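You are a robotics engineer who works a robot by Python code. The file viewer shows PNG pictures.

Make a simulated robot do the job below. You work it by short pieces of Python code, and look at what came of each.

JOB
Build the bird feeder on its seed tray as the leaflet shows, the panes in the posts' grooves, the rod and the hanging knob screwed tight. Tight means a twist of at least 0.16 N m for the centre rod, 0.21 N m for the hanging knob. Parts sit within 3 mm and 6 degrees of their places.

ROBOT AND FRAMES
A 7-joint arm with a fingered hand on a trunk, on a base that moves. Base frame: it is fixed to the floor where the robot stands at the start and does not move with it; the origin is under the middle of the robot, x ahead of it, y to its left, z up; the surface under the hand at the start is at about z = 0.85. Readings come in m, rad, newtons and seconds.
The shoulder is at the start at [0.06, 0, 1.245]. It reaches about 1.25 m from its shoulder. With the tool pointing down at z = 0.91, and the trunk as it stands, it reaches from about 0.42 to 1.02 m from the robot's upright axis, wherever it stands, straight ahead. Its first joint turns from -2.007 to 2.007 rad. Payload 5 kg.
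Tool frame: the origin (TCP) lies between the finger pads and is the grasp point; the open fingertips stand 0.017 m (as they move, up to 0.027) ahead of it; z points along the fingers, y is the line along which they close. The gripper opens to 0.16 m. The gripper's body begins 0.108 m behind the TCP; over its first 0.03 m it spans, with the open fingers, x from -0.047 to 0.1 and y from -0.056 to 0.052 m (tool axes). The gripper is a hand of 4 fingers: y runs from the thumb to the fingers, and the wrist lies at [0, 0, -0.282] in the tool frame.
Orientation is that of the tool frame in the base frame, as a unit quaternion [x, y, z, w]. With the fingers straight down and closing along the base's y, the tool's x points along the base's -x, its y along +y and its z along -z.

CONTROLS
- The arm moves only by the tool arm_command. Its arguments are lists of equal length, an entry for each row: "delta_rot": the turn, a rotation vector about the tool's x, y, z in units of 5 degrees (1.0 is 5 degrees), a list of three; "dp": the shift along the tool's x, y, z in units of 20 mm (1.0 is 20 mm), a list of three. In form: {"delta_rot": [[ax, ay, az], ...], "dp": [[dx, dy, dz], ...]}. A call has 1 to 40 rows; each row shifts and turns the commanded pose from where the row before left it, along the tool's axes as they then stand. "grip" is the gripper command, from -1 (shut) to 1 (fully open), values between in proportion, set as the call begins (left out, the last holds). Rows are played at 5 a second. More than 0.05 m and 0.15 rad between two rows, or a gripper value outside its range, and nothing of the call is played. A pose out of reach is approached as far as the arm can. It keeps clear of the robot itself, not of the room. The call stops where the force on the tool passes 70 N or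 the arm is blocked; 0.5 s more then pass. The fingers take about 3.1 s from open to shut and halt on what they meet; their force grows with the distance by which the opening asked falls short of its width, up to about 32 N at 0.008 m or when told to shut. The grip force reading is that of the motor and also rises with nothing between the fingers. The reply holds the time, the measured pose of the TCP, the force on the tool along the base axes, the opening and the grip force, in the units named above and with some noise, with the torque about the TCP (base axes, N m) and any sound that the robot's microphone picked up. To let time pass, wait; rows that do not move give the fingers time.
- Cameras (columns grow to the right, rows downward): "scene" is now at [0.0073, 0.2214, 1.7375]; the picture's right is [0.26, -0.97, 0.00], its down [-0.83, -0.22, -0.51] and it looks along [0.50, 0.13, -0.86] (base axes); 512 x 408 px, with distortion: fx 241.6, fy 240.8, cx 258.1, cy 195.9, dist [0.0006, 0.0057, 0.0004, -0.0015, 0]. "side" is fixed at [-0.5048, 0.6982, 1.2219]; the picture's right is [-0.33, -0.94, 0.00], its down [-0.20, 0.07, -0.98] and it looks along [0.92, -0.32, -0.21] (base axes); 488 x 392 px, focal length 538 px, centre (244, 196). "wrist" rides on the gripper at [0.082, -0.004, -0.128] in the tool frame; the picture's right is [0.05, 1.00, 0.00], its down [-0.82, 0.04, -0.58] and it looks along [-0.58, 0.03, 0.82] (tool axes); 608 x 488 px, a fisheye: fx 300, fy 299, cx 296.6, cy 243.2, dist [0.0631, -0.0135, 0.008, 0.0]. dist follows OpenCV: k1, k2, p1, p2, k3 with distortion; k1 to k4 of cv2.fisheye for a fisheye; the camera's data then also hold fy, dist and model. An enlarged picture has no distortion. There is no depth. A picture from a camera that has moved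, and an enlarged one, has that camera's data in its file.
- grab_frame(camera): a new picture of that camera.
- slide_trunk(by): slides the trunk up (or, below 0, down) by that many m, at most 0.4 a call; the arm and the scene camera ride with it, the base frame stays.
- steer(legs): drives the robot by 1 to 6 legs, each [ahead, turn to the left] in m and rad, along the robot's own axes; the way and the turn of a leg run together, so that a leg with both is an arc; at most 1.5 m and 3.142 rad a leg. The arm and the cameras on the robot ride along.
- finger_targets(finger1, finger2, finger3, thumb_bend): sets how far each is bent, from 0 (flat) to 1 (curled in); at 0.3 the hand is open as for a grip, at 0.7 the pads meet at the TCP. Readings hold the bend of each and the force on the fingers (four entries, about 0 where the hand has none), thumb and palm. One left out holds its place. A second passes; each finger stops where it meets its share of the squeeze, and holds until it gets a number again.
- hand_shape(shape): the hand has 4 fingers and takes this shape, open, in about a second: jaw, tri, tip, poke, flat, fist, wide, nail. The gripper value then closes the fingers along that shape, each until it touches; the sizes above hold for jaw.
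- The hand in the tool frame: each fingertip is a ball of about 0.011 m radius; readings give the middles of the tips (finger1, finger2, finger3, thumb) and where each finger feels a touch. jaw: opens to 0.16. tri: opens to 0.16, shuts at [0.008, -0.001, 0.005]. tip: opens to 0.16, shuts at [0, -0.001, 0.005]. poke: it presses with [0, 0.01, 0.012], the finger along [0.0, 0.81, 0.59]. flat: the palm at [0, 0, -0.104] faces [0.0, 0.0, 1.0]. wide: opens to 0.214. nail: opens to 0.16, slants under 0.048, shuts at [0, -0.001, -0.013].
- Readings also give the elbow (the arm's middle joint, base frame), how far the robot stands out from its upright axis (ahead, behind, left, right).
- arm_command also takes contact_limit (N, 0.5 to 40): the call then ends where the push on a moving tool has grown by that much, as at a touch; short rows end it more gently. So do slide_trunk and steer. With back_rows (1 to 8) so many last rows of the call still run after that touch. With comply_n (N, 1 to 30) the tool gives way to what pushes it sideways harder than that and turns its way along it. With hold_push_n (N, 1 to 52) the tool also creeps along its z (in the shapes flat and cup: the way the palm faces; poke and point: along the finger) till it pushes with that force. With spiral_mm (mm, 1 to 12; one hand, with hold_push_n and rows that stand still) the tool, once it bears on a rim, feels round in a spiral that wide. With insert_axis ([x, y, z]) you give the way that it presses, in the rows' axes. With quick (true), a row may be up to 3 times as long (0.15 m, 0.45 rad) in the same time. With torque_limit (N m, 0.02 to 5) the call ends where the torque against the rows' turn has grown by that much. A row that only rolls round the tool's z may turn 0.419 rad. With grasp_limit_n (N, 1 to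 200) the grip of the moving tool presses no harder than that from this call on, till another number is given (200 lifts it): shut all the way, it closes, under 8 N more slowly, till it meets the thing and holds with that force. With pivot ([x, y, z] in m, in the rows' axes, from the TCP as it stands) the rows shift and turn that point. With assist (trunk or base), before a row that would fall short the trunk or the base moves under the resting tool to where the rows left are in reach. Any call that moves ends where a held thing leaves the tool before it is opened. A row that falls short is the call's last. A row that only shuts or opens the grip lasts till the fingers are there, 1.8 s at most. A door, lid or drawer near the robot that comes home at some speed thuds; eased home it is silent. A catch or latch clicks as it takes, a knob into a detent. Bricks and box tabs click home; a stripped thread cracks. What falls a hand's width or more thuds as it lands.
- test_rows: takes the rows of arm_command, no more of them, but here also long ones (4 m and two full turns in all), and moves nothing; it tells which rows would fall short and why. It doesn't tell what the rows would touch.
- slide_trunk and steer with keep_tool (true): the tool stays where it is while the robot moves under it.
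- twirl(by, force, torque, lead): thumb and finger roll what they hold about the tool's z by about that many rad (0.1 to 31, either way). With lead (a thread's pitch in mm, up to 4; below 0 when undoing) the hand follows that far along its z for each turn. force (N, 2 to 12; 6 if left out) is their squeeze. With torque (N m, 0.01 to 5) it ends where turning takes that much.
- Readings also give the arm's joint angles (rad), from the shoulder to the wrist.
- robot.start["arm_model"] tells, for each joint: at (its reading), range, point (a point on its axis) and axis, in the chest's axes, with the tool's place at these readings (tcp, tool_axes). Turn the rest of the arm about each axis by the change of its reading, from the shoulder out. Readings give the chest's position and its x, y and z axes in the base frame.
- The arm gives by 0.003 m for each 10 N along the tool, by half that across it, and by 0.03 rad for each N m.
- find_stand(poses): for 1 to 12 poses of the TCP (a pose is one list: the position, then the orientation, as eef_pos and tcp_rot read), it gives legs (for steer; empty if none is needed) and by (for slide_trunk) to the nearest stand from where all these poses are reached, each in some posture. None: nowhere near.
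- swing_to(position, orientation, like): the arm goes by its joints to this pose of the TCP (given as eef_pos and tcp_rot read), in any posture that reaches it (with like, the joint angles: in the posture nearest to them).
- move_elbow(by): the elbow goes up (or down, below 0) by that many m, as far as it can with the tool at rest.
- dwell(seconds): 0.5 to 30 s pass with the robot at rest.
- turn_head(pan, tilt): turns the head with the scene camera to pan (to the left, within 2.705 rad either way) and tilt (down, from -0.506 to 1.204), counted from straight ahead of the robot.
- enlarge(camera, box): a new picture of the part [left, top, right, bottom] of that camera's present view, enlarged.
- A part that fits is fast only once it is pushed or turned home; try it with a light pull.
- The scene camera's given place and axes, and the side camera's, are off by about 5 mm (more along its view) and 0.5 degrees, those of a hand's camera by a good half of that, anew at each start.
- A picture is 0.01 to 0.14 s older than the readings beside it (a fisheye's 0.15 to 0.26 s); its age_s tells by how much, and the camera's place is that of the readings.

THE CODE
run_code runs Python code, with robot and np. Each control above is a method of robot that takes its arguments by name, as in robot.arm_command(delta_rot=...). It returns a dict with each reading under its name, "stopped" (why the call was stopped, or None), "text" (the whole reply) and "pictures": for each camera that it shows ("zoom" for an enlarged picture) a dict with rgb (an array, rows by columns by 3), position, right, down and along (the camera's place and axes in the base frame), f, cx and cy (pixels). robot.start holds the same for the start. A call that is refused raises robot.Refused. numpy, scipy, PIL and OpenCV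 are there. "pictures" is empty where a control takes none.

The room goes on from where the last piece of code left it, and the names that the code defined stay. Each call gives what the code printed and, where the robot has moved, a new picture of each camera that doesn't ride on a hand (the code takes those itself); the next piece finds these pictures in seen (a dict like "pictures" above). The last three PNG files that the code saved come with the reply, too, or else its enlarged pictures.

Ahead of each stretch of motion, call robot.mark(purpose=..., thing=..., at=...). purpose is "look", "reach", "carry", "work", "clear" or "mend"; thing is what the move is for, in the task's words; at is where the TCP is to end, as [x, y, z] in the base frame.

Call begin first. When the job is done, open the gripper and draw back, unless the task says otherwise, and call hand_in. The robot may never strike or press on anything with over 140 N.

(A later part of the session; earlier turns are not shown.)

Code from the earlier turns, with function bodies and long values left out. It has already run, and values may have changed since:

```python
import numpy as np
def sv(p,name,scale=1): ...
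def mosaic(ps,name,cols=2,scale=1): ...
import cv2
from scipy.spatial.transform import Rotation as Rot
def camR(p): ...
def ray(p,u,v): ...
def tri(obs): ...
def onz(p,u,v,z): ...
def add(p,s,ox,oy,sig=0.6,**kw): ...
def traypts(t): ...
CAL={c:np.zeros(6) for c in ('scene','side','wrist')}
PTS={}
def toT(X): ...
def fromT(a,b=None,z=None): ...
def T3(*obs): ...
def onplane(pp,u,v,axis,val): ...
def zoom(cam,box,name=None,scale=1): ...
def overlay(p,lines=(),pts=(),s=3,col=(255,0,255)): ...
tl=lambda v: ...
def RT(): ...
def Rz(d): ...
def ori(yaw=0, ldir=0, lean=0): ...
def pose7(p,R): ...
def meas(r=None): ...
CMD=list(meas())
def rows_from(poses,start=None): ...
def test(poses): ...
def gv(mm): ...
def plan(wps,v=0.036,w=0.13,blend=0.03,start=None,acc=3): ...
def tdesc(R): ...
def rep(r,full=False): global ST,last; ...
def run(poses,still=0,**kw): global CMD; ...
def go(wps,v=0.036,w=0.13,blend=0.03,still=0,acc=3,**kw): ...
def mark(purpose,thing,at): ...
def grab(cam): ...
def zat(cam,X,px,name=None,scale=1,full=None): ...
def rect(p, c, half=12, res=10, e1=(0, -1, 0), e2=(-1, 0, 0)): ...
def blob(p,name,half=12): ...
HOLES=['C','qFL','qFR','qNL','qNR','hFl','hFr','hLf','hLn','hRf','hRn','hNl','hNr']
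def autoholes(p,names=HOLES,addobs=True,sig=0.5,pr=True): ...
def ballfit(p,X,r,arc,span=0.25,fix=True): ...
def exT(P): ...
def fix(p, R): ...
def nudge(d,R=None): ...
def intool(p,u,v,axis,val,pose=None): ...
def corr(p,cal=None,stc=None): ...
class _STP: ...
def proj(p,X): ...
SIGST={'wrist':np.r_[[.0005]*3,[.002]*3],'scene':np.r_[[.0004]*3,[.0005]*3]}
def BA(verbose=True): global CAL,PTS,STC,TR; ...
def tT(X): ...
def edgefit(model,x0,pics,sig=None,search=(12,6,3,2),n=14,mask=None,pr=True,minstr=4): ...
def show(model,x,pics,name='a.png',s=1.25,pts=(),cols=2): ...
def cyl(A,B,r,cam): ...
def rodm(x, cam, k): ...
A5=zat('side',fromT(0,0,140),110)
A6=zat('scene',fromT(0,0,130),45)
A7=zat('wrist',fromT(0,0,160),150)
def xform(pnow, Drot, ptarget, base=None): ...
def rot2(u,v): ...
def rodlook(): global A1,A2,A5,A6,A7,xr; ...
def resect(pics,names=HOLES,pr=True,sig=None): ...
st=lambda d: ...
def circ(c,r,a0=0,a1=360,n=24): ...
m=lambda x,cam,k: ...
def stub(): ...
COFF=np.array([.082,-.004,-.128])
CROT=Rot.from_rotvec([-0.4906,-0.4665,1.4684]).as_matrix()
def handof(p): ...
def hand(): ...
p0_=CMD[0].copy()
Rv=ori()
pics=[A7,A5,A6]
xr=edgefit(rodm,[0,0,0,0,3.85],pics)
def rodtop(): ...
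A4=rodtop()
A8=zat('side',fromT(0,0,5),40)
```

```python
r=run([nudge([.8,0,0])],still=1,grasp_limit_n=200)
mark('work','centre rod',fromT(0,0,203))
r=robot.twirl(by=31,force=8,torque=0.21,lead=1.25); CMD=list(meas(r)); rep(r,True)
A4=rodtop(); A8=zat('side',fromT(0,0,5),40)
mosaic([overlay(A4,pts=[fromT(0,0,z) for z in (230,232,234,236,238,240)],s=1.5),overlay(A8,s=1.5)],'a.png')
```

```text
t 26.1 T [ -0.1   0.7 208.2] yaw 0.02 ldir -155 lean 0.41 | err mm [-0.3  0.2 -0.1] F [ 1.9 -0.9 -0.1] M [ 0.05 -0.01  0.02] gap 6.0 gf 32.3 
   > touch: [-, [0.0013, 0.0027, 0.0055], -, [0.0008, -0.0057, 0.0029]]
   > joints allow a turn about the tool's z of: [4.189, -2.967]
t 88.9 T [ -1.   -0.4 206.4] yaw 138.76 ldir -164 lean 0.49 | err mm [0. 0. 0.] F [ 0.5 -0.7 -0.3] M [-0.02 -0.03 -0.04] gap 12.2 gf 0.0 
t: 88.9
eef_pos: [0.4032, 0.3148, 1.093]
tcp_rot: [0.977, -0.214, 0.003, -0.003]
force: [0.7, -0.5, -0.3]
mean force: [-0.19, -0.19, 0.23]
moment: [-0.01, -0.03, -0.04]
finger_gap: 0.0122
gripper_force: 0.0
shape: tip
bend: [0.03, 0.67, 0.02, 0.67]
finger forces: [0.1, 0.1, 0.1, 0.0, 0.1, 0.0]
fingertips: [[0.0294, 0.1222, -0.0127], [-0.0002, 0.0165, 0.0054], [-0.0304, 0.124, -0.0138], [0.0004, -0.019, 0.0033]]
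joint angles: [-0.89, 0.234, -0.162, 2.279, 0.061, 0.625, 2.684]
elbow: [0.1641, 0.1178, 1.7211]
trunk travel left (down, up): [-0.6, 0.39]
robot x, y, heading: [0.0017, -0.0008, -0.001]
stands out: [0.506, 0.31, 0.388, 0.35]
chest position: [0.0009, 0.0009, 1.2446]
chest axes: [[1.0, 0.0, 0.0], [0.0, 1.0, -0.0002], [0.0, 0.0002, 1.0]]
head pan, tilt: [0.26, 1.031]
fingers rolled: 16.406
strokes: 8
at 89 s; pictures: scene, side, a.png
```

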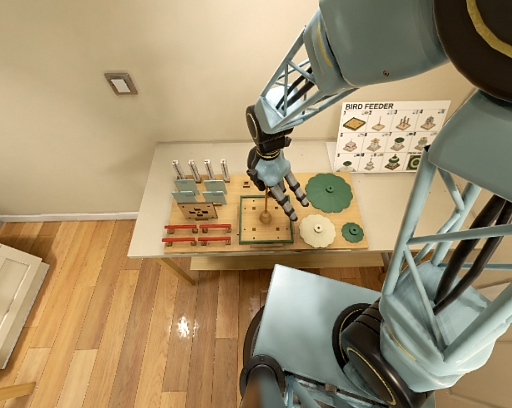

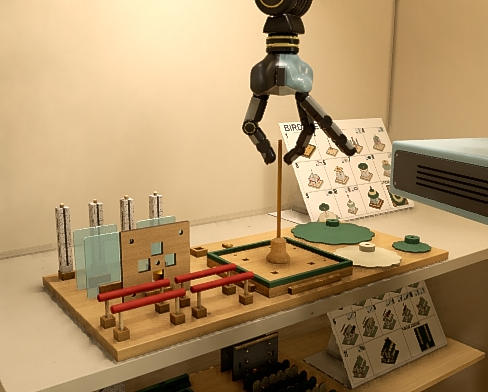

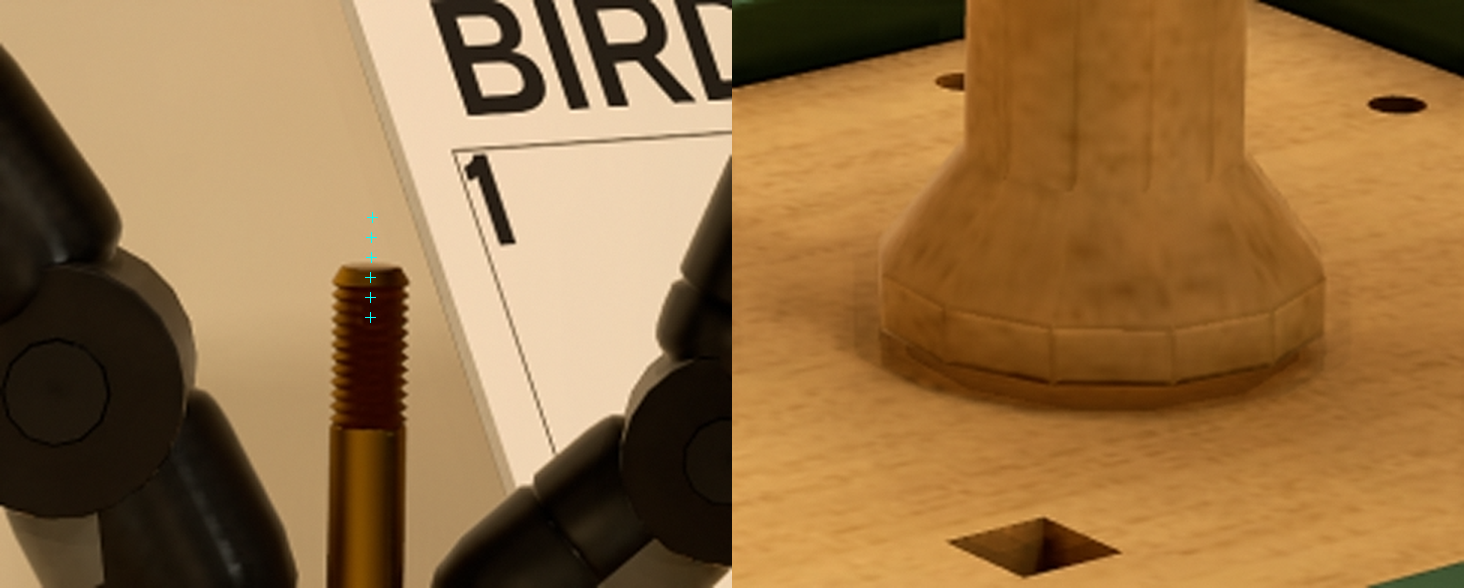

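```python
def roll(ang,step=0.40,still=0,**kw):
    global CMD
    n=1
    while True:
        w=np.array([min(1,(i+1)/2,(n-i)/2) for i in range(n)])
        if w.sum()*step>=abs(ang): break
        n+=1
    a=w/w.sum()*ang
    dr=[[0,0,float(x/np.radians(5))] for x in a]+[[0,0,0]]*still
    r=robot.arm_command(delta_rot=dr,dp=[[0,0,0]]*len(dr),**kw)
    CMD=[CMD[0],meas(r)[1]] if r['stopped'] else [CMD[0],CMD[1]@Rot.from_rotvec([0,0,ang]).as_matrix()]
    rep(r); print('   j',r['joint angles']); return r
def grip(mm,n=1,**kw): return run([],still=n,grip=gv(mm),**kw)
def ztop():
    p=zat('side',fromT(0,0,232),40); return p
r=roll(-5.4,grip=gv(16))
r=grip(0)
print(r['text'])
A1=zat('wrist',meas()[0],150); A4=ztop()
mosaic([overlay(A4,pts=[fromT(0,0,z) for z in (230,232,234,236,238,240)],s=1.5),A1],'a.png')
```

```text
t 92.7 T [ -1.1  -2.2 207.1] yaw 88.27 ldir -144 lean 0.34 | err mm [-0.1 -1.7  0.7] F [ 0.5 -0.5 -0.5] M [-0.04  0.01  0.02] gap 15.0 gf 0.0 
   > joints allow a turn about the tool's z of: [5.76, -1.396]
   j [0.054, 0.344, 0.901, 2.279, -0.431, 0.682, -2.243]
t 94.9 T [ -2.2  -3.3 207.1] yaw 88.01 ldir -126 lean 0.36 | err mm [-1.3 -2.9  0.7] F [-0.1 -0.6 -1.6] M [ 0.02  0.04 -0.03] gap 3.8 gf 32.2 
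   > mean force: [0.32, -0.09, -0.11]
   > touch: [-, [0.0004, 0.0036, 0.0066], -, [-0.0008, -0.0037, 0.003]]
   > joints allow a turn about the tool's z of: [5.76, -1.396]
t: 94.9
eef_pos: [0.4028, 0.3117, 1.0937]
tcp_rot: [0.791, -0.612, -0.001, -0.003]
force: [0.1, -0.6, -1.6]
mean force: [0.32, -0.09, -0.11]
moment: [0.01, 0.04, -0.03]
finger_gap: 0.0038
gripper_force: 32.2
shape: tip
bend: [0.23, 0.7, 0.26, 0.69]
finger forces: [0.0, 29.1, 0.0, 0.0, 29.7, 0.0]
fingertips: [[0.0296, 0.1007, 0.0025], [0.0002, 0.0112, 0.0065], [-0.0304, 0.0951, 0.0038], [0.0003, -0.0137, 0.0033]]
touch: [-, [0.0004, 0.0036, 0.0066], -, [-0.0008, -0.0037, 0.003]]
joint angles: [0.052, 0.344, 0.899, 2.279, -0.429, 0.682, -2.238]
elbow: [0.2541, 0.0266, 1.7043]
joints allow a turn about the tool's z of: [5.76, -1.396]
trunk travel left (down, up): [-0.6, 0.39]
robot x, y, heading: [0.0017, -0.0008, -0.001]
stands out: [0.476, 0.31, 0.379, 0.35]
chest position: [0.001, 0.0009, 1.2446]
chest axes: [[1.0, 0.0, -0.0002], [0.0, 1.0, -0.0002], [0.0002, 0.0002, 1.0]]
head pan, tilt: [0.26, 1.031]
at 95 s; pictures: scene, side, a.png
```

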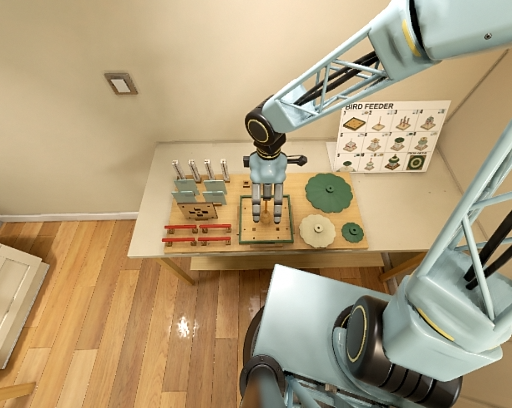

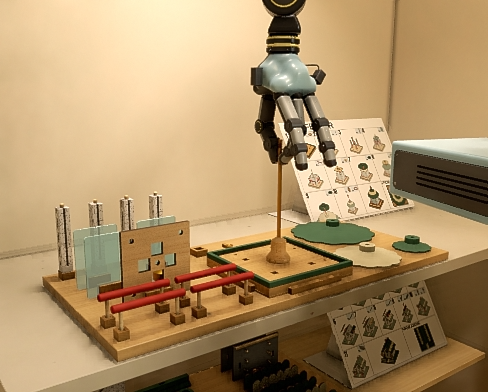

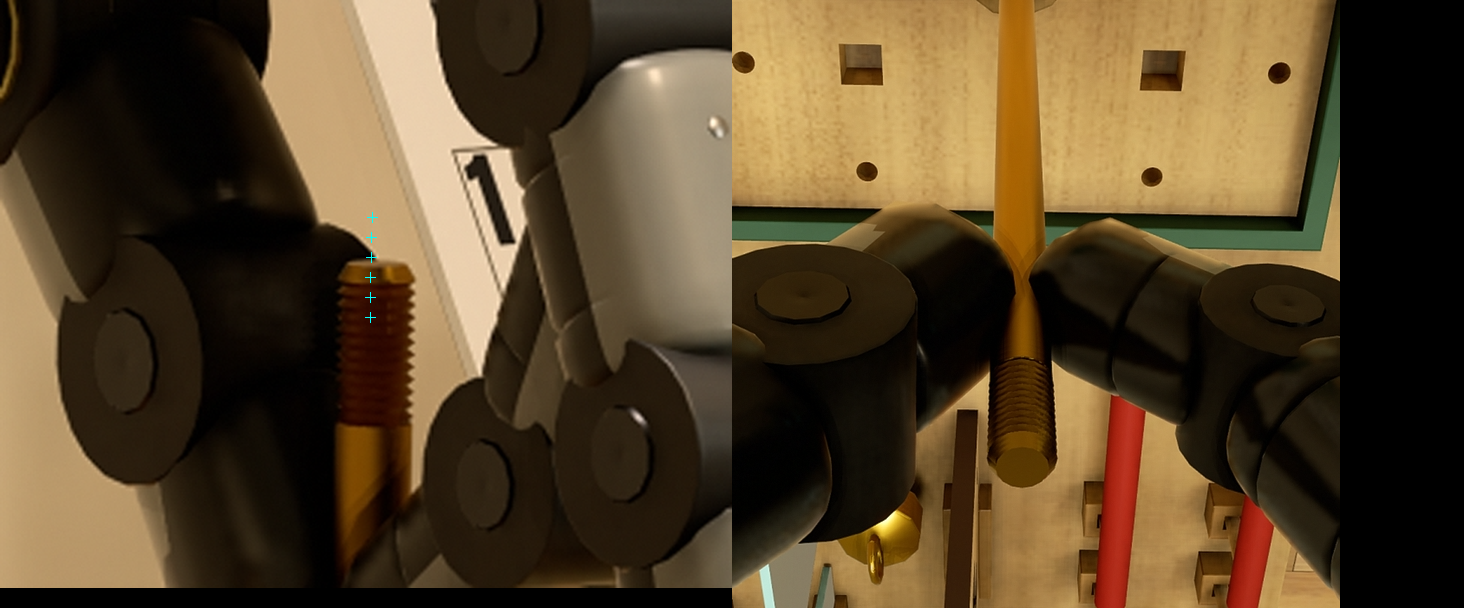

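```python
def truehand(p=None,pr=True,box=None):
    f=grab('wrist')
    if p is None: p=zat('wrist',fromT(0,0,0),260,full=f)
    ob=resect([p],pr=pr); q=corr(f); c=CAL['wrist']
    R2=camR(q)@Rot.from_rotvec(c[3:]).as_matrix().T; pos=q['position']-R2@c[:3]; R=R2@CROT.T; P=pos-R@COFF
    if pr: print('  true hand',toT(P).round(2),tdesc(R),'| cam-read',toT(handof(f)[0]).round(2),'| cmd',toT(CMD[0]).round(2),tdesc(CMD[1]))
    return P,R,p,ob
P,R,p,ob=truehand()
print('rod top in tool',intool(A1,1022-732,466,2,-(235.3-toT(P)[2]),pose=handof(A1)))
sv(p,'a.png',1.5)
```

```text
resect ('wrist', 22) ['qFL', 'qFR', 'qNL', 'qNR', 'hFl', 'hFr', 'hLf', 'hLn', 'hRf', 'hRn', 'hNl', 'hNr'] [ 0.41  0.69 -0.39] [ 0.26 -0.34  4.73] rms px 0.27
  true hand [  0.15  -0.31 205.78] yaw 88.15 ldir -120 lean 0.30 | cam-read [ -0.24  -1.   206.17] | cmd [ -0.95  -0.41 206.41] yaw 88.16 ldir -164 lean 0.49
rod top in tool [ -0.1621   0.321  -29.5187]
at 95 s; pictures: a.png
```

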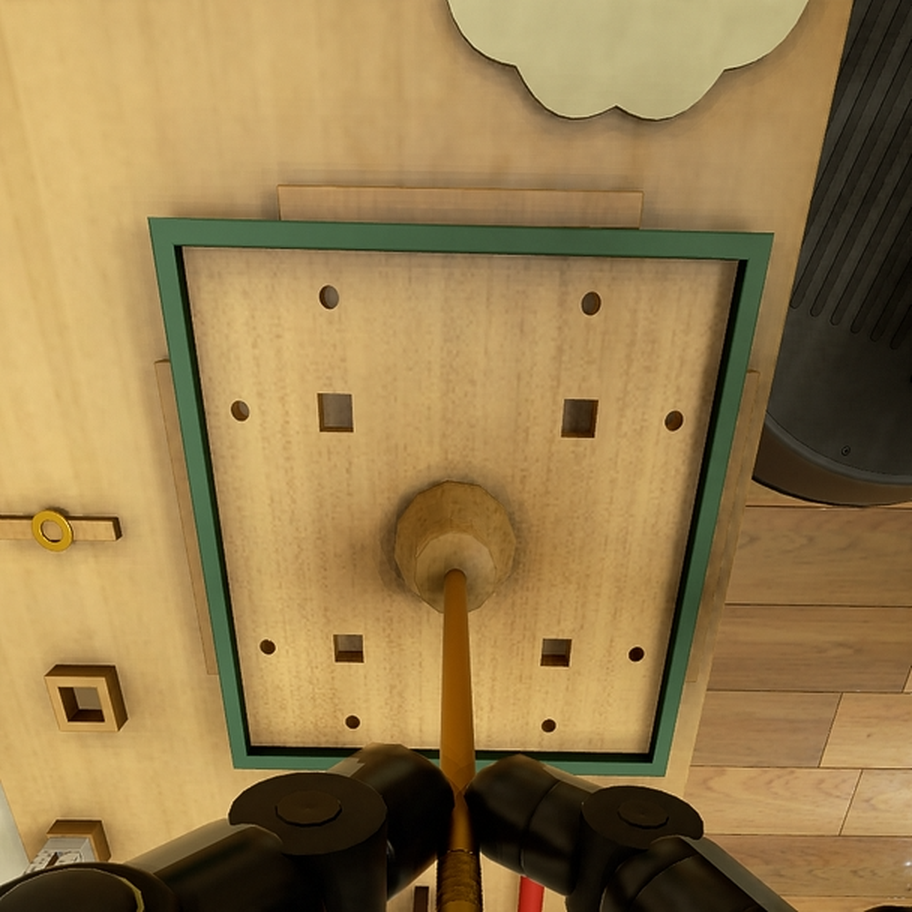

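```python
r=roll(5.4,torque_limit=0.13,still=2)
A4=ztop(); A8=zat('side',fromT(0,0,5),40)
mosaic([overlay(A4,pts=[fromT(0,0,z) for z in (230,232,234,236,238,240)],s=1.5),overlay(A8,s=1.5)],'a.png')
```

```text
t 98.8 T [ -2.1  -3.1 206.7] yaw 138.76 ldir 170 lean 0.36 | err mm [-1.1 -2.7  0.3] F [-0.4 -0.7 -2. ] M [-0.07  0.06 -0.01] gap 3.5 gf 32.9 
   > mean force: [-0.05, 0.3, -2.19]
   > touch: [-, [0.0003, 0.004, 0.0065], -, [-0.0002, -0.0036, 0.0026]]
   > joints allow a turn about the tool's z of: [0.349, -6.283]
   j [-0.89, 0.234, -0.162, 2.279, 0.058, 0.628, 2.688]
at 99 s; pictures: scene, side, a.png
```

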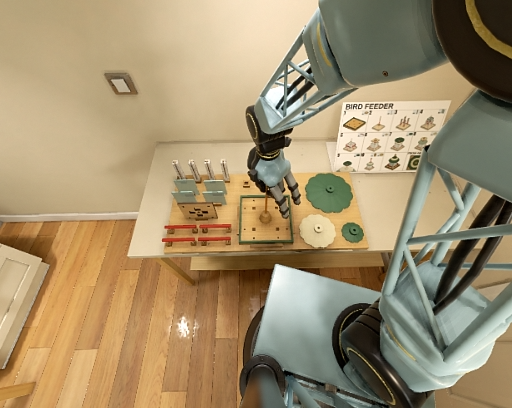

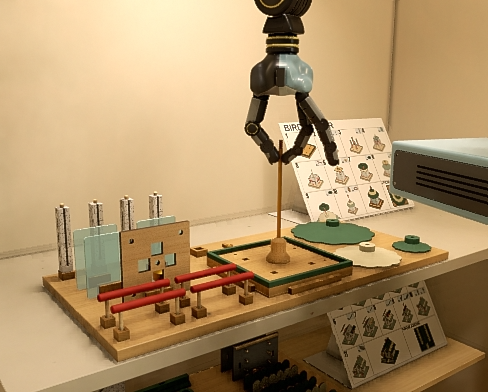

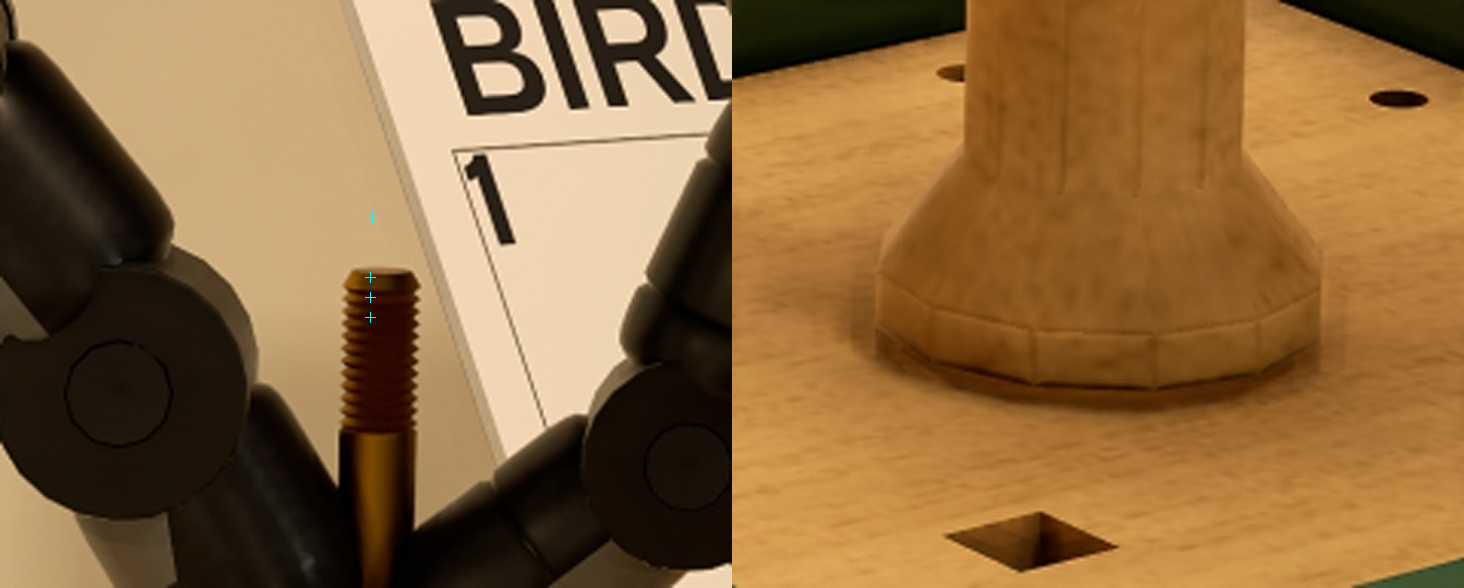

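```python
def stroke(tl=0.13,ang=5.4,lead=1.0):
    r=run([nudge([0,0,-.6])],still=1,grip=gv(16))
    r=roll(-ang)
    r=grip(0)
    r=run([nudge([0,0,-lead])])
    return roll(ang,torque_limit=tl,still=2)
r=stroke()
A4=ztop(); A8=zat('side',fromT(0,0,5),40)
mosaic([overlay(A4,pts=[fromT(0,0,z) for z in (230,232,234,236,238,240)],s=1.5),overlay(A8,pts=[PTS['qNL'],PTS['hRf']],s=1.5)],'a.png')
```

```text
t 101.1 T [ -1.8  -3.  207.4] yaw 138.88 ldir 170 lean 0.36 | err mm [-0.9 -2.6  1.6] F [-0.2  0.2  0.8] M [-0.03 -0.    0.  ] gap 18.5 gf 0.0 
   > joints allow a turn about the tool's z of: [0.349, -6.283]
t 104.9 T [ -1.7  -3.1 207. ] yaw 88.43 ldir -144 lean 0.34 | err mm [-0.7 -2.7  1.2] F [ 0.4  0.7 -0.3] M [0.01 0.02 0.  ] gap 18.0 gf 0.0 
   > joints allow a turn about the tool's z of: [5.76, -1.396]
   j [0.056, 0.347, 0.904, 2.279, -0.436, 0.684, -2.241]
t 107.2 T [ -1.1  -1.  206. ] yaw 88.27 ldir -163 lean 0.36 | err mm [-0.2 -0.6  0.2] F [ 1.3 -1.7  0.1] M [ 0.01  0.06 -0.03] gap 5.8 gf 31.6 
   > mean force: [0.65, -0.43, 0.17]
   > touch: [-, [-0.0014, 0.0047, 0.0047], -, [-0.0022, -0.004, 0.0029]]
   > joints allow a turn about the tool's z of: [5.76, -1.396]
t 107.5 T [ -1.1  -0.9 206. ] yaw 88.27 ldir -163 lean 0.36 | err mm [-0.1 -0.5  1.2] F [ 1.  -1.  -0.3] M [ 0.01  0.02 -0.02] gap 5.8 gf 32.0 
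   > touch: [-, [-0.0016, 0.0038, 0.0044], -, [-0.0019, -0.0041, 0.0031]]
   > joints allow a turn about the tool's z of: [5.76, -1.396]
t 111.7 T [ -0.7  -1.9 204.5] yaw 138.76 ldir 170 lean 0.36 | err mm [ 0.3 -1.4 -0.3] F [ 0.6 -0.3 -0.7] M [-0.1   0.03  0.03] gap 5.8 gf 32.2 
   > mean force: [1.51, -0.23, -0.16]
   > touch: [-, [-0.0004, 0.0045, 0.0057], -, [0.0, -0.0039, 0.0031]]
   > joints allow a turn about the tool's z of: [0.349, -6.283]
   j [-0.899, 0.236, -0.171, 2.279, 0.061, 0.627, 2.684]
at 112 s; pictures: scene, side, a.png
```

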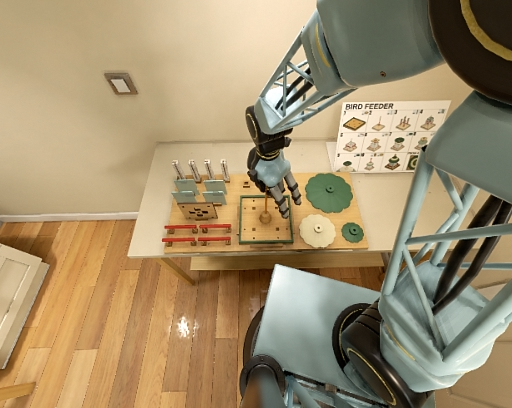

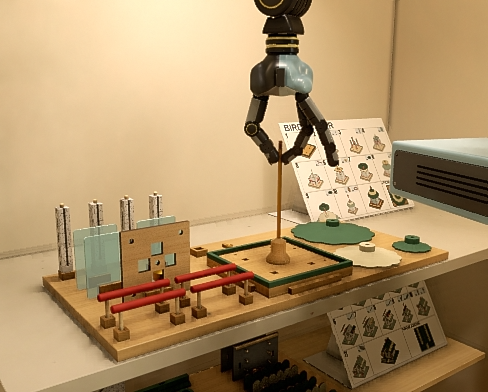

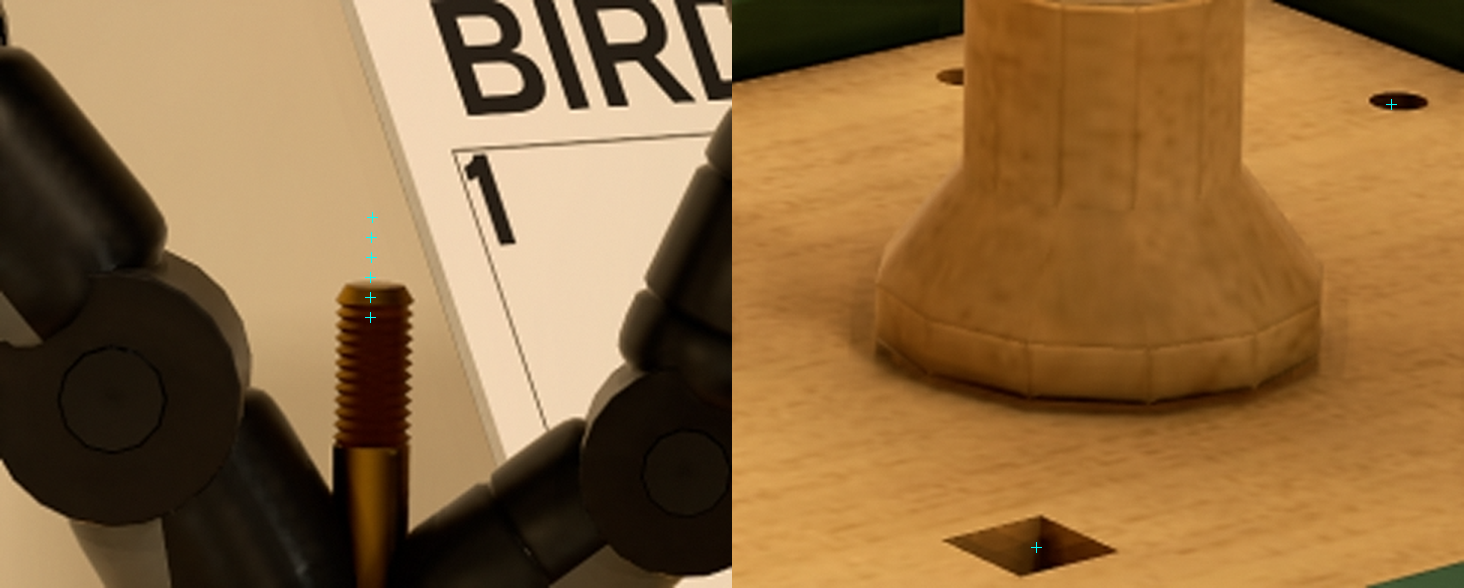

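```python
r=stroke(lead=1.3)
A4=ztop(); A8=zat('side',fromT(0,0,5),40)
mosaic([overlay(A4,pts=[fromT(0,0,z) for z in (230,232,234,236,238,240)],s=1.5),overlay(A8,pts=[PTS['qNL'],PTS['hRf']],s=1.5)],'a.png')
```

```text
t 114.2 T [ -1.5  -1.  205.1] yaw 138.76 ldir -175 lean 0.41 | err mm [-0.6 -0.6  0.9] F [ 0.3 -0.2 -0.1] M [0.01 0.02 0.01] gap 15.6 gf 0.0 
   > joints allow a turn about the tool's z of: [0.349, -6.283]
t 118.0 T [ -1.3  -0.9 204.9] yaw 88.75 ldir -170 lean 0.26 | err mm [-0.4 -0.5  0.7] F [ 0.4  1.3 -0.4] M [-0.02 -0.06  0.02] gap 15.6 gf 0.1 
   > joints allow a turn about the tool's z of: [5.76, -1.396]
   j [0.054, 0.353, 0.904, 2.279, -0.447, 0.686, -2.232]
t 119.5 T [ -1.7  -2.7 204.6] yaw 88.27 ldir -180 lean 0.00 | err mm [-0.8 -2.3  0.4] F [ 0.2 -1.2 -0.2] M [-0.05  0.09 -0.01] gap 1.7 gf 32.8 
   > mean force: [0.32, -0.57, 0.4]
   > touch: [-, [-0.0012, 0.0038, 0.0063], -, [-0.0027, -0.0037, 0.0031]]
   > joints allow a turn about the tool's z of: [5.76, -1.396]
t 120.2 T [ -1.7  -2.7 204.4] yaw 88.27 ldir -180 lean 0.00 | err mm [-0.8 -2.3  1.5] F [-0.2 -1.2  0.3] M [0.01 0.1  0.  ] gap 1.7 gf 32.2 
   > touch: [-, [-0.0016, 0.0034, 0.0061], -, [-0.002, -0.0041, 0.003]]
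   > joints allow a turn about the tool's z of: [6.109, -1.396]
t 124.1 T [ -0.1  -3.8 203.4] yaw 138.18 ldir -164 lean 0.49 | err mm [ 0.9 -3.4  0.5] F [ 3.  -4.2  1.2] M [0.   0.01 0.  ] gap 0.0 gf 32.2 
   > mean force: [5.04, -2.6, 0.79]
   > joints allow a turn about the tool's z of: [0.698, -6.283]
   j [-0.913, 0.237, -0.194, 2.283, 0.075, 0.62, 2.677]
at 124 s; pictures: scene, side, a.png
```

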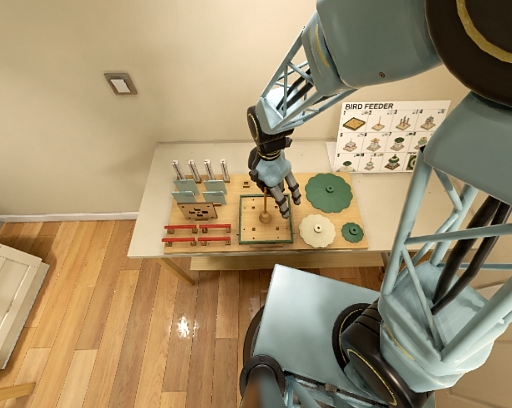

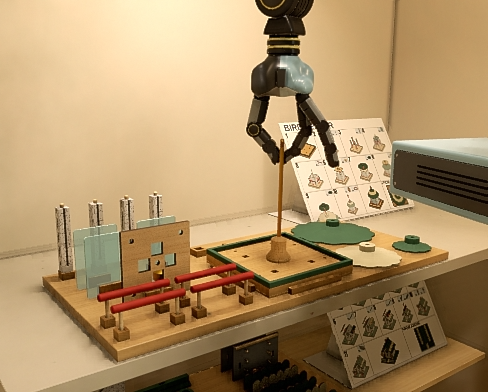

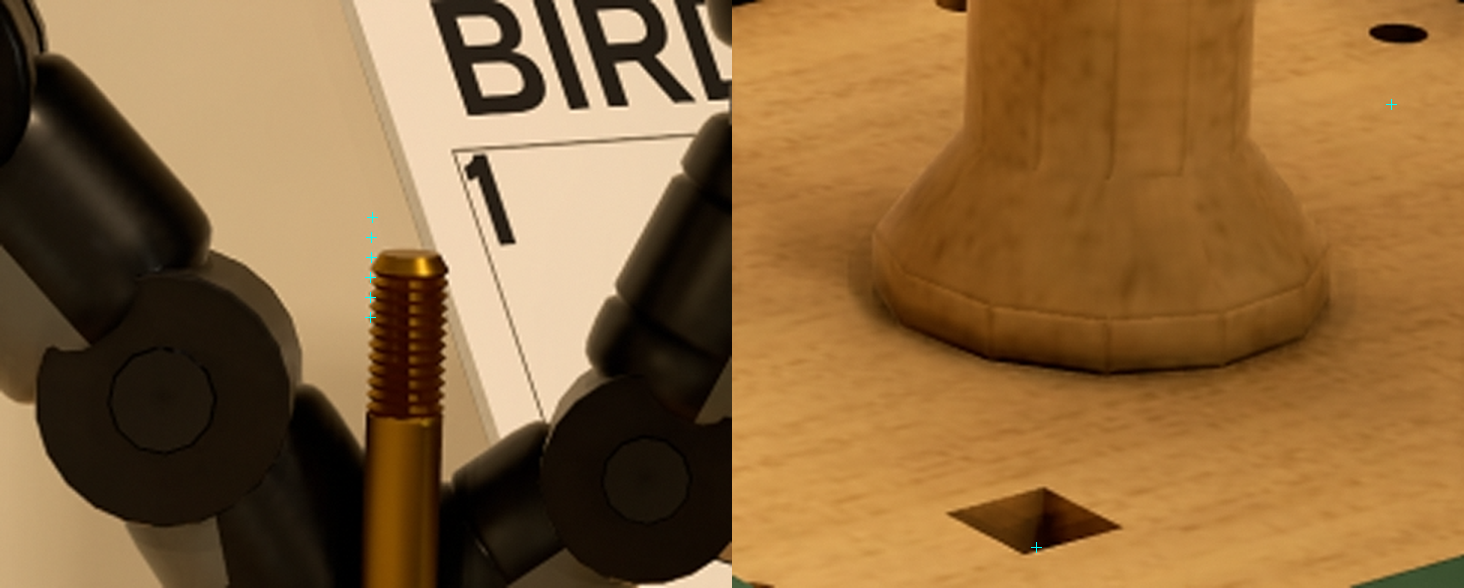

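```python
A1=zat('wrist',meas()[0],200); A2=zoom('side',[195,205,365,310]); A3=zat('scene',fromT(0,0,60),80)
mosaic([A1,A2,A3],'a.png',scale=1.3)
print('rod top in tool',intool(A1,0,0,2,-30))
xr=edgefit(rodm,[0,0,-8,6,3.85],[zat('side',fromT(0,0,130),110),zat('scene',fromT(0,0,90),50),zat('wrist',fromT(0,0,130),150)],search=(25,12,6,3,2))
```

```text
rod top in tool [ 58.2052 -37.7554 -30.    ]
fit [ -1.91   0.85 -10.24   3.8    3.79] sd [0.33 0.2  0.26 0.15 0.03] n [56, 56, 41] med px 0.21
at 124 s; pictures: a.png
```

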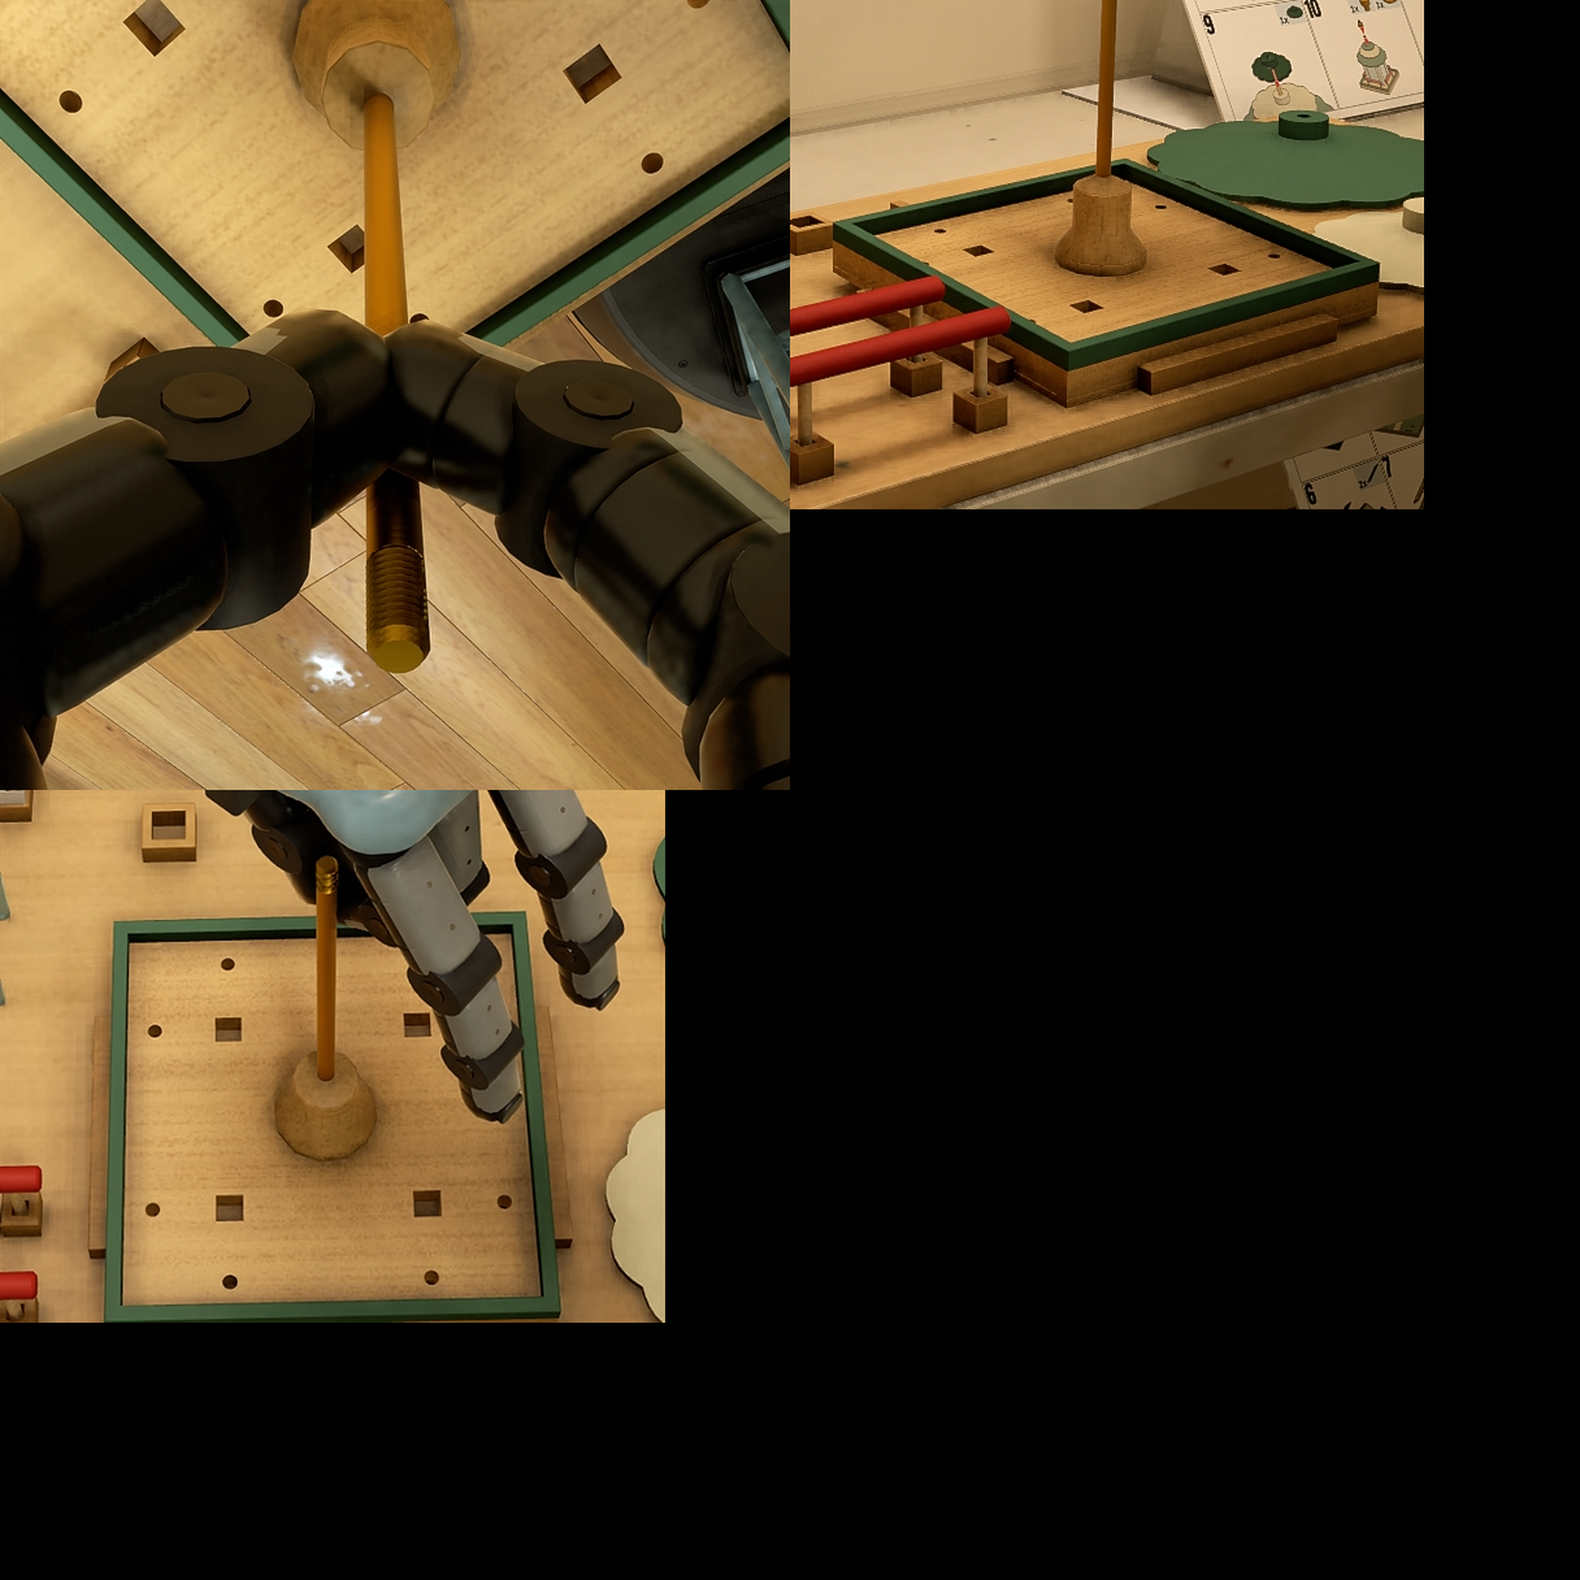

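```python
mark('mend','centre rod',fromT(9,-7,203))
dx=RT().T@CMD[1][:,0]; print(dx)
r=go([nudge(dx*11)],v=0.0022,acc=2)
r=grip(52)
print(r['bend'])
A2=zoom('side',[195,205,365,310]); A3=zat('scene',fromT(0,0,20),70); A4=ztop()
mosaic([A2,overlay(A3,pts=[PTS[k] for k in HOLES],s=1),overlay(A4,pts=[fromT(0,0,z) for z in (230,232,234,236,238,240)],s=1)],'a.png',scale=1.4)
autoholes(A3,addobs=False);
```

```text
[ 0.752  -0.6592  0.0046]
t 125.8 T [  8.4  -8.1 203.4] yaw 138.29 ldir -164 lean 0.49 | err mm [ 1.  -0.4  0.4] F [ 2.4 -0.1 -0.4] M [-0.02 -0.04 -0.03] gap 0.0 gf 31.8 
   > joints allow a turn about the tool's z of: [0.698, -6.283]
t 126.8 T [  7.6 -10.  203.2] yaw 138.51 ldir -164 lean 0.32 | err mm [ 0.2 -2.4  0.2] F [0.1 0.4 0.1] M [ 0.02 -0.03 -0.01] gap 52.5 gf 0.0 
   > mean force: [1.29, 0.16, 0.01]
   > joints allow a turn about the tool's z of: [0.698, -6.283]
[0.01, 0.57, 0.02, 0.57]
qFL [ 0.16 -0.22] (np.float64(12.8), np.float64(12.7)); qFR [-0.39 -0.22] (np.float64(12.9), np.float64(12.8)); qNL [0.07 0.35] (np.float64(12.9), np.float64(12.7)); qNR [-0.47  0.35] (np.float64(12.8), np.float64(12.8)); hFl [ 0.14 -0.41] (np.float64(6.8), np.float64(6.7)); hFr [-0.45 -0.42] (np.float64(6.8), np.float64(6.8)); hLf [ 0.35 -0.19] (np.float64(6.8), np.float64(6.7)); hLn [0.32 0.4 ] (np.float64(6.7), np.float64(6.8)); hRf [-0.69 -0.24] (np.float64(7.0), np.float64(7.0)); hRn [-0.68  0.25] (np.float64(6.8), np.float64(6.9)); hNl [0.07 0.57] (np.float64(6.8), np.float64(6.9)); hNr [-0.53  0.51] (np.float64(6.6), np.float64(6.7));
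at 127 s; pictures: scene, side, a.png
```

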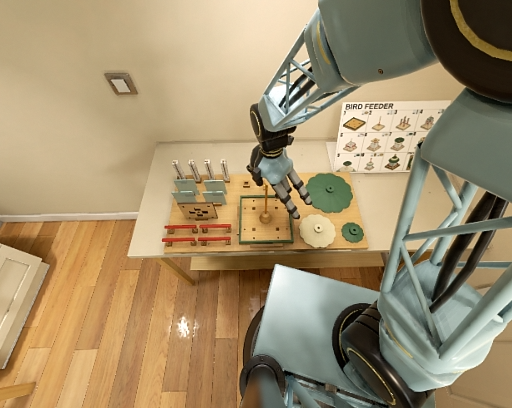

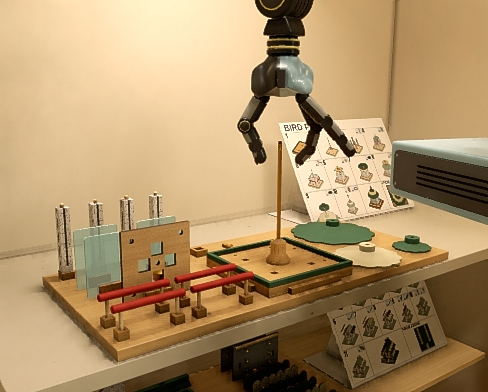

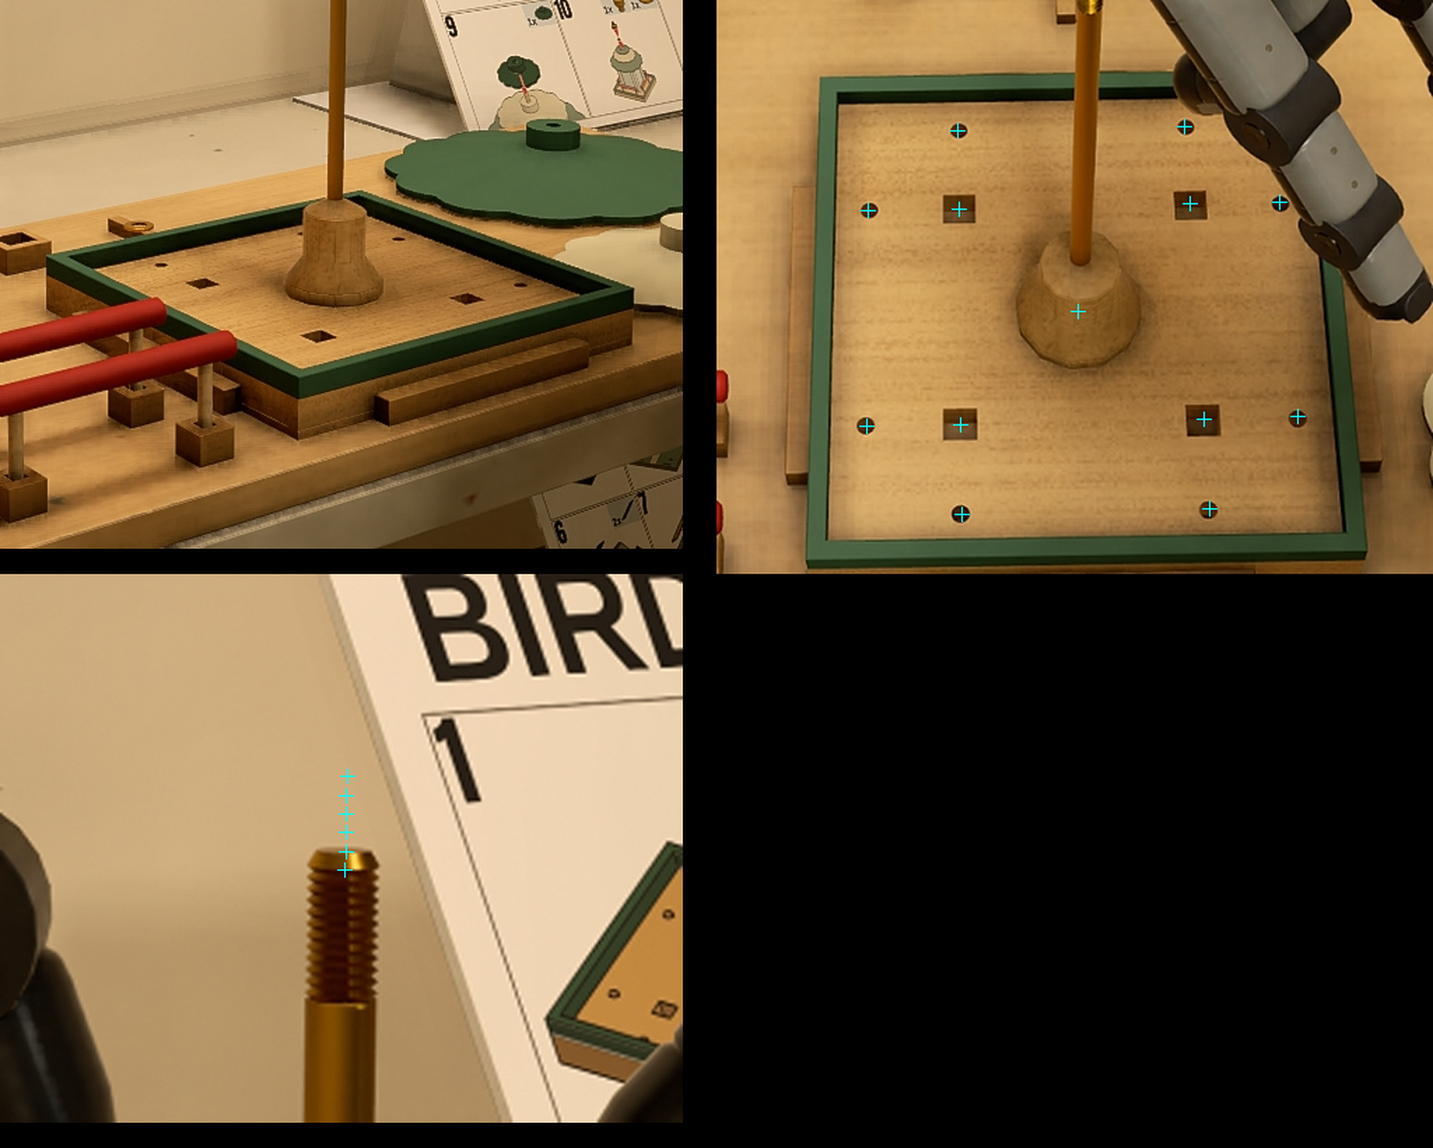

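```python
def chain(pts,r):
    out=[]
    for (a,ra),(b,rb) in zip(zip(pts[:-1],r[:-1]),zip(pts[1:],r[1:])):
        for t in np.linspace(0,1,8): out.append(np.r_[np.array(a)*(1-t)+np.array(b)*t,ra*(1-t)+rb*t])
    return out
def handspheres(gap,shape='tip',spare=0.28):
    t=np.clip(gap/160,0,1); S={}
    def fin(x,kind):
        if kind=='tip':
            P=[(35,-110),(47+23*t**1.3,-52-6*t),(29+55*t,-11-7*t),(11+gap/2,5.5)]
        elif kind=='jaw':
            P=[(35,-110),(42+28*t**1.3,-52-6*t),(13+71*t,-18),(11+gap/2,6)]
        elif kind=='rest': P=[(35,-110),(71,-58),(87,-20),(95,4)]
        else: P=[(35,-110),(76,-62),(104,-32),(124,-14)]
        return chain([(x,y,z) for y,z in P],[13,13,12,11])
    S['f2']=fin(0,'jaw' if shape=='jaw' else 'tip')
    for n,x in (('f1',30),('f3',-30)): S[n]=fin(x,'jaw') if shape=='jaw' else fin(x,'rest')+fin(x,'flat') if spare>0.1 else fin(x,'flat')
    P=[(-37,-108),(-50-22*t**1.3,-52-3*t),(-27-61*t,-16),(-13-gap/2,4)]
    if shape=='jaw': P=[(-37,-108),(-45-27*t**1.3,-52-3*t),(-15-73*t,-17),(-13-gap/2,4)]
    S['th']=chain([(0,y,z) for y,z in P],[15,17,14,13])
    S['palm']=[np.array([x,y,z,12]) for x in np.linspace(-35,35,6) for y in np.linspace(-44,40,7) for z in (-116,-135,-155)]
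    S['wrist']=chain([(0,0,-167),(0,0,-215),(0,0,-240),(0,0,-290)],[34,34,48,55])
    S['cam']=chain([(55,-4,-135),(86,-4,-132)],[9,17])
    return {k:np.array(v) for k,v in S.items()}
def sbox(c,h):
    c=np.array(c,float);h=np.array(h,float)
    def f(P):
        d=abs(P-c)-h; return np.linalg.norm(np.maximum(d,0),axis=1)+np.minimum(d.max(1),0)
    return f
def scyl(a,b,r,z0,z1):
    def f(P):
        d=np.c_[np.hypot(P[:,0]-a,P[:,1]-b)-r,abs(P[:,2]-(z0+z1)/2)-(z1-z0)/2]; return np.linalg.norm(np.maximum(d,0),axis=1)+np.minimum(d.max(1),0)
    return f
W={'board':sbox([80,0,-30],[400,600,11.5]),'tray':sbox([0,0,-9],[100,100,9]),'rod':scyl(0,0,4,0,232),'cone':scyl(0,0,24,0,8),'neck':scyl(0,0,15,0,43),'wall':sbox([560,0,0],[100,2000,2000])}
for n,(a,b) in dict(F=(96,0),N=(-96,0),L=(0,96),R=(0,-96)).items(): W['rim'+n]=sbox([a,b,5],[4 if a else 100,4 if b else 100,5])
PB={1:345.2,2:283.2,3:221.3,4:159.3}
for i,b in PB.items(): W['rackpost%d'%i]=sbox([195,b,52],[10,10,71])
RP={'fl':(128.9,310.5),'nl':(75.3,310),'fr':(122.6,195.4),'nr':(72,195.2)}
for n,(a,b) in RP.items(): W['rackpane'+n]=sbox([a,b,35.5],[1.5,40,54])
RE={'fl':(-40.2,315.4),'nl':(-90.3,315.4),'fr':(-40.2,187.2),'nr':(-90.3,187.2)}
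for n,(a,b) in RE.items(): W['rackperch'+n]=sbox([a,b,8],[6,58,26.3])
W['rackceil']=sbox([15.1,250.6,44],[4,62,62]); W['knob']=scyl(46.5,223.6,17,-18,40); W['big']=scyl(123,-270,102,-18,0); W['bighub']=scyl(123,-270,16,-18,16.4); W['mid']=scyl(-49,-197,70,-18,-3); W['midhub']=scyl(-49,-197,16,-18,12.2); W['small']=scyl(-60,-331,40,-18,-6);W['smallhub']=scyl(-60,-331,16,-18,8.2)
def clear(poses,gap,shape='tip',skip=(),spare=0.28,lim=12,pr=True,extra=None):
    S=handspheres(gap,shape,spare); best={}
    if extra is not None: S['held']=extra
    for i,(p,R) in enumerate(poses):
        M=RT().T@R; c=toT(p)
        for k,s in S.items():
            P=c+s[:,:3]@M.T
            for n,f in W.items():
                if n in skip or (k,n) in skip: continue
                d=(f(P)-s[:,3]).min()
                if d<best.get((k,n),(lim,))[0]: best[(k,n)]=(round(float(d),1),i)
    o=sorted(best.items(),key=lambda kv:kv[1])
    if pr: print('clear:',[(k[0],k[1],)+v for k,v in o[:10]] or 'all > %d'%lim)
    return o
def neck(yaw,z=32):
    R=ori(yaw,yaw+180,32); ax=RT()@Rz(yaw)@np.array([1.,0,0]); R=Rot.from_rotvec(ax*np.radians(6)).as_matrix()@R
    return fromT(-.2,.05,z)-R@np.array([0,0,.005]),R
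print(tdesc(neck(-125)[1]),(neck(-125)[1][:,1]))
ps=plan([neck(-175,185),neck(-125,120),neck(-125,32)],v=0.025,w=0.14)
print(len(ps)); clear(ps,52,spare=0); print(test(ps))
orb=[neck(y) for y in np.arange(-125,-226,-5)]; clear(orb,29,skip=[('f2','neck'),('th','neck')]); print(test(ps[-1:]+orb) if 0 else robot.test_rows(**rows_from([neck(-175,185),neck(-125,120)]+orb))['text'])
```

```text
yaw -126.72 ldir 64 lean 32.50 [ 0.9433 -0.3151  0.1045]
19
clear: [('f2', 'neck', 10.7, 18), ('th', 'neck', 11.1, 18)]
every row is in reach
fingertips at the last pose, as now bent (base frame): [[0.533, 0.309, 0.933], [0.437, 0.302, 0.922], [0.512, 0.261, 0.964], [0.367, 0.327, 0.916]]
clear: [('f1', 'rimF', 6.0, 0), ('f1', 'rimR', 6.0, 18), ('th', 'cone', 9.2, 9), ('f2', 'rod', 10.2, 0), ('th', 'rod', 10.3, 19)]
every row is in reach
fingertips at the last pose, as now bent (base frame): [[0.375, 0.188, 0.934], [0.385, 0.283, 0.922], [0.332, 0.216, 0.964], [0.422, 0.348, 0.916]]
at 127 s; pictures: scene, side
```

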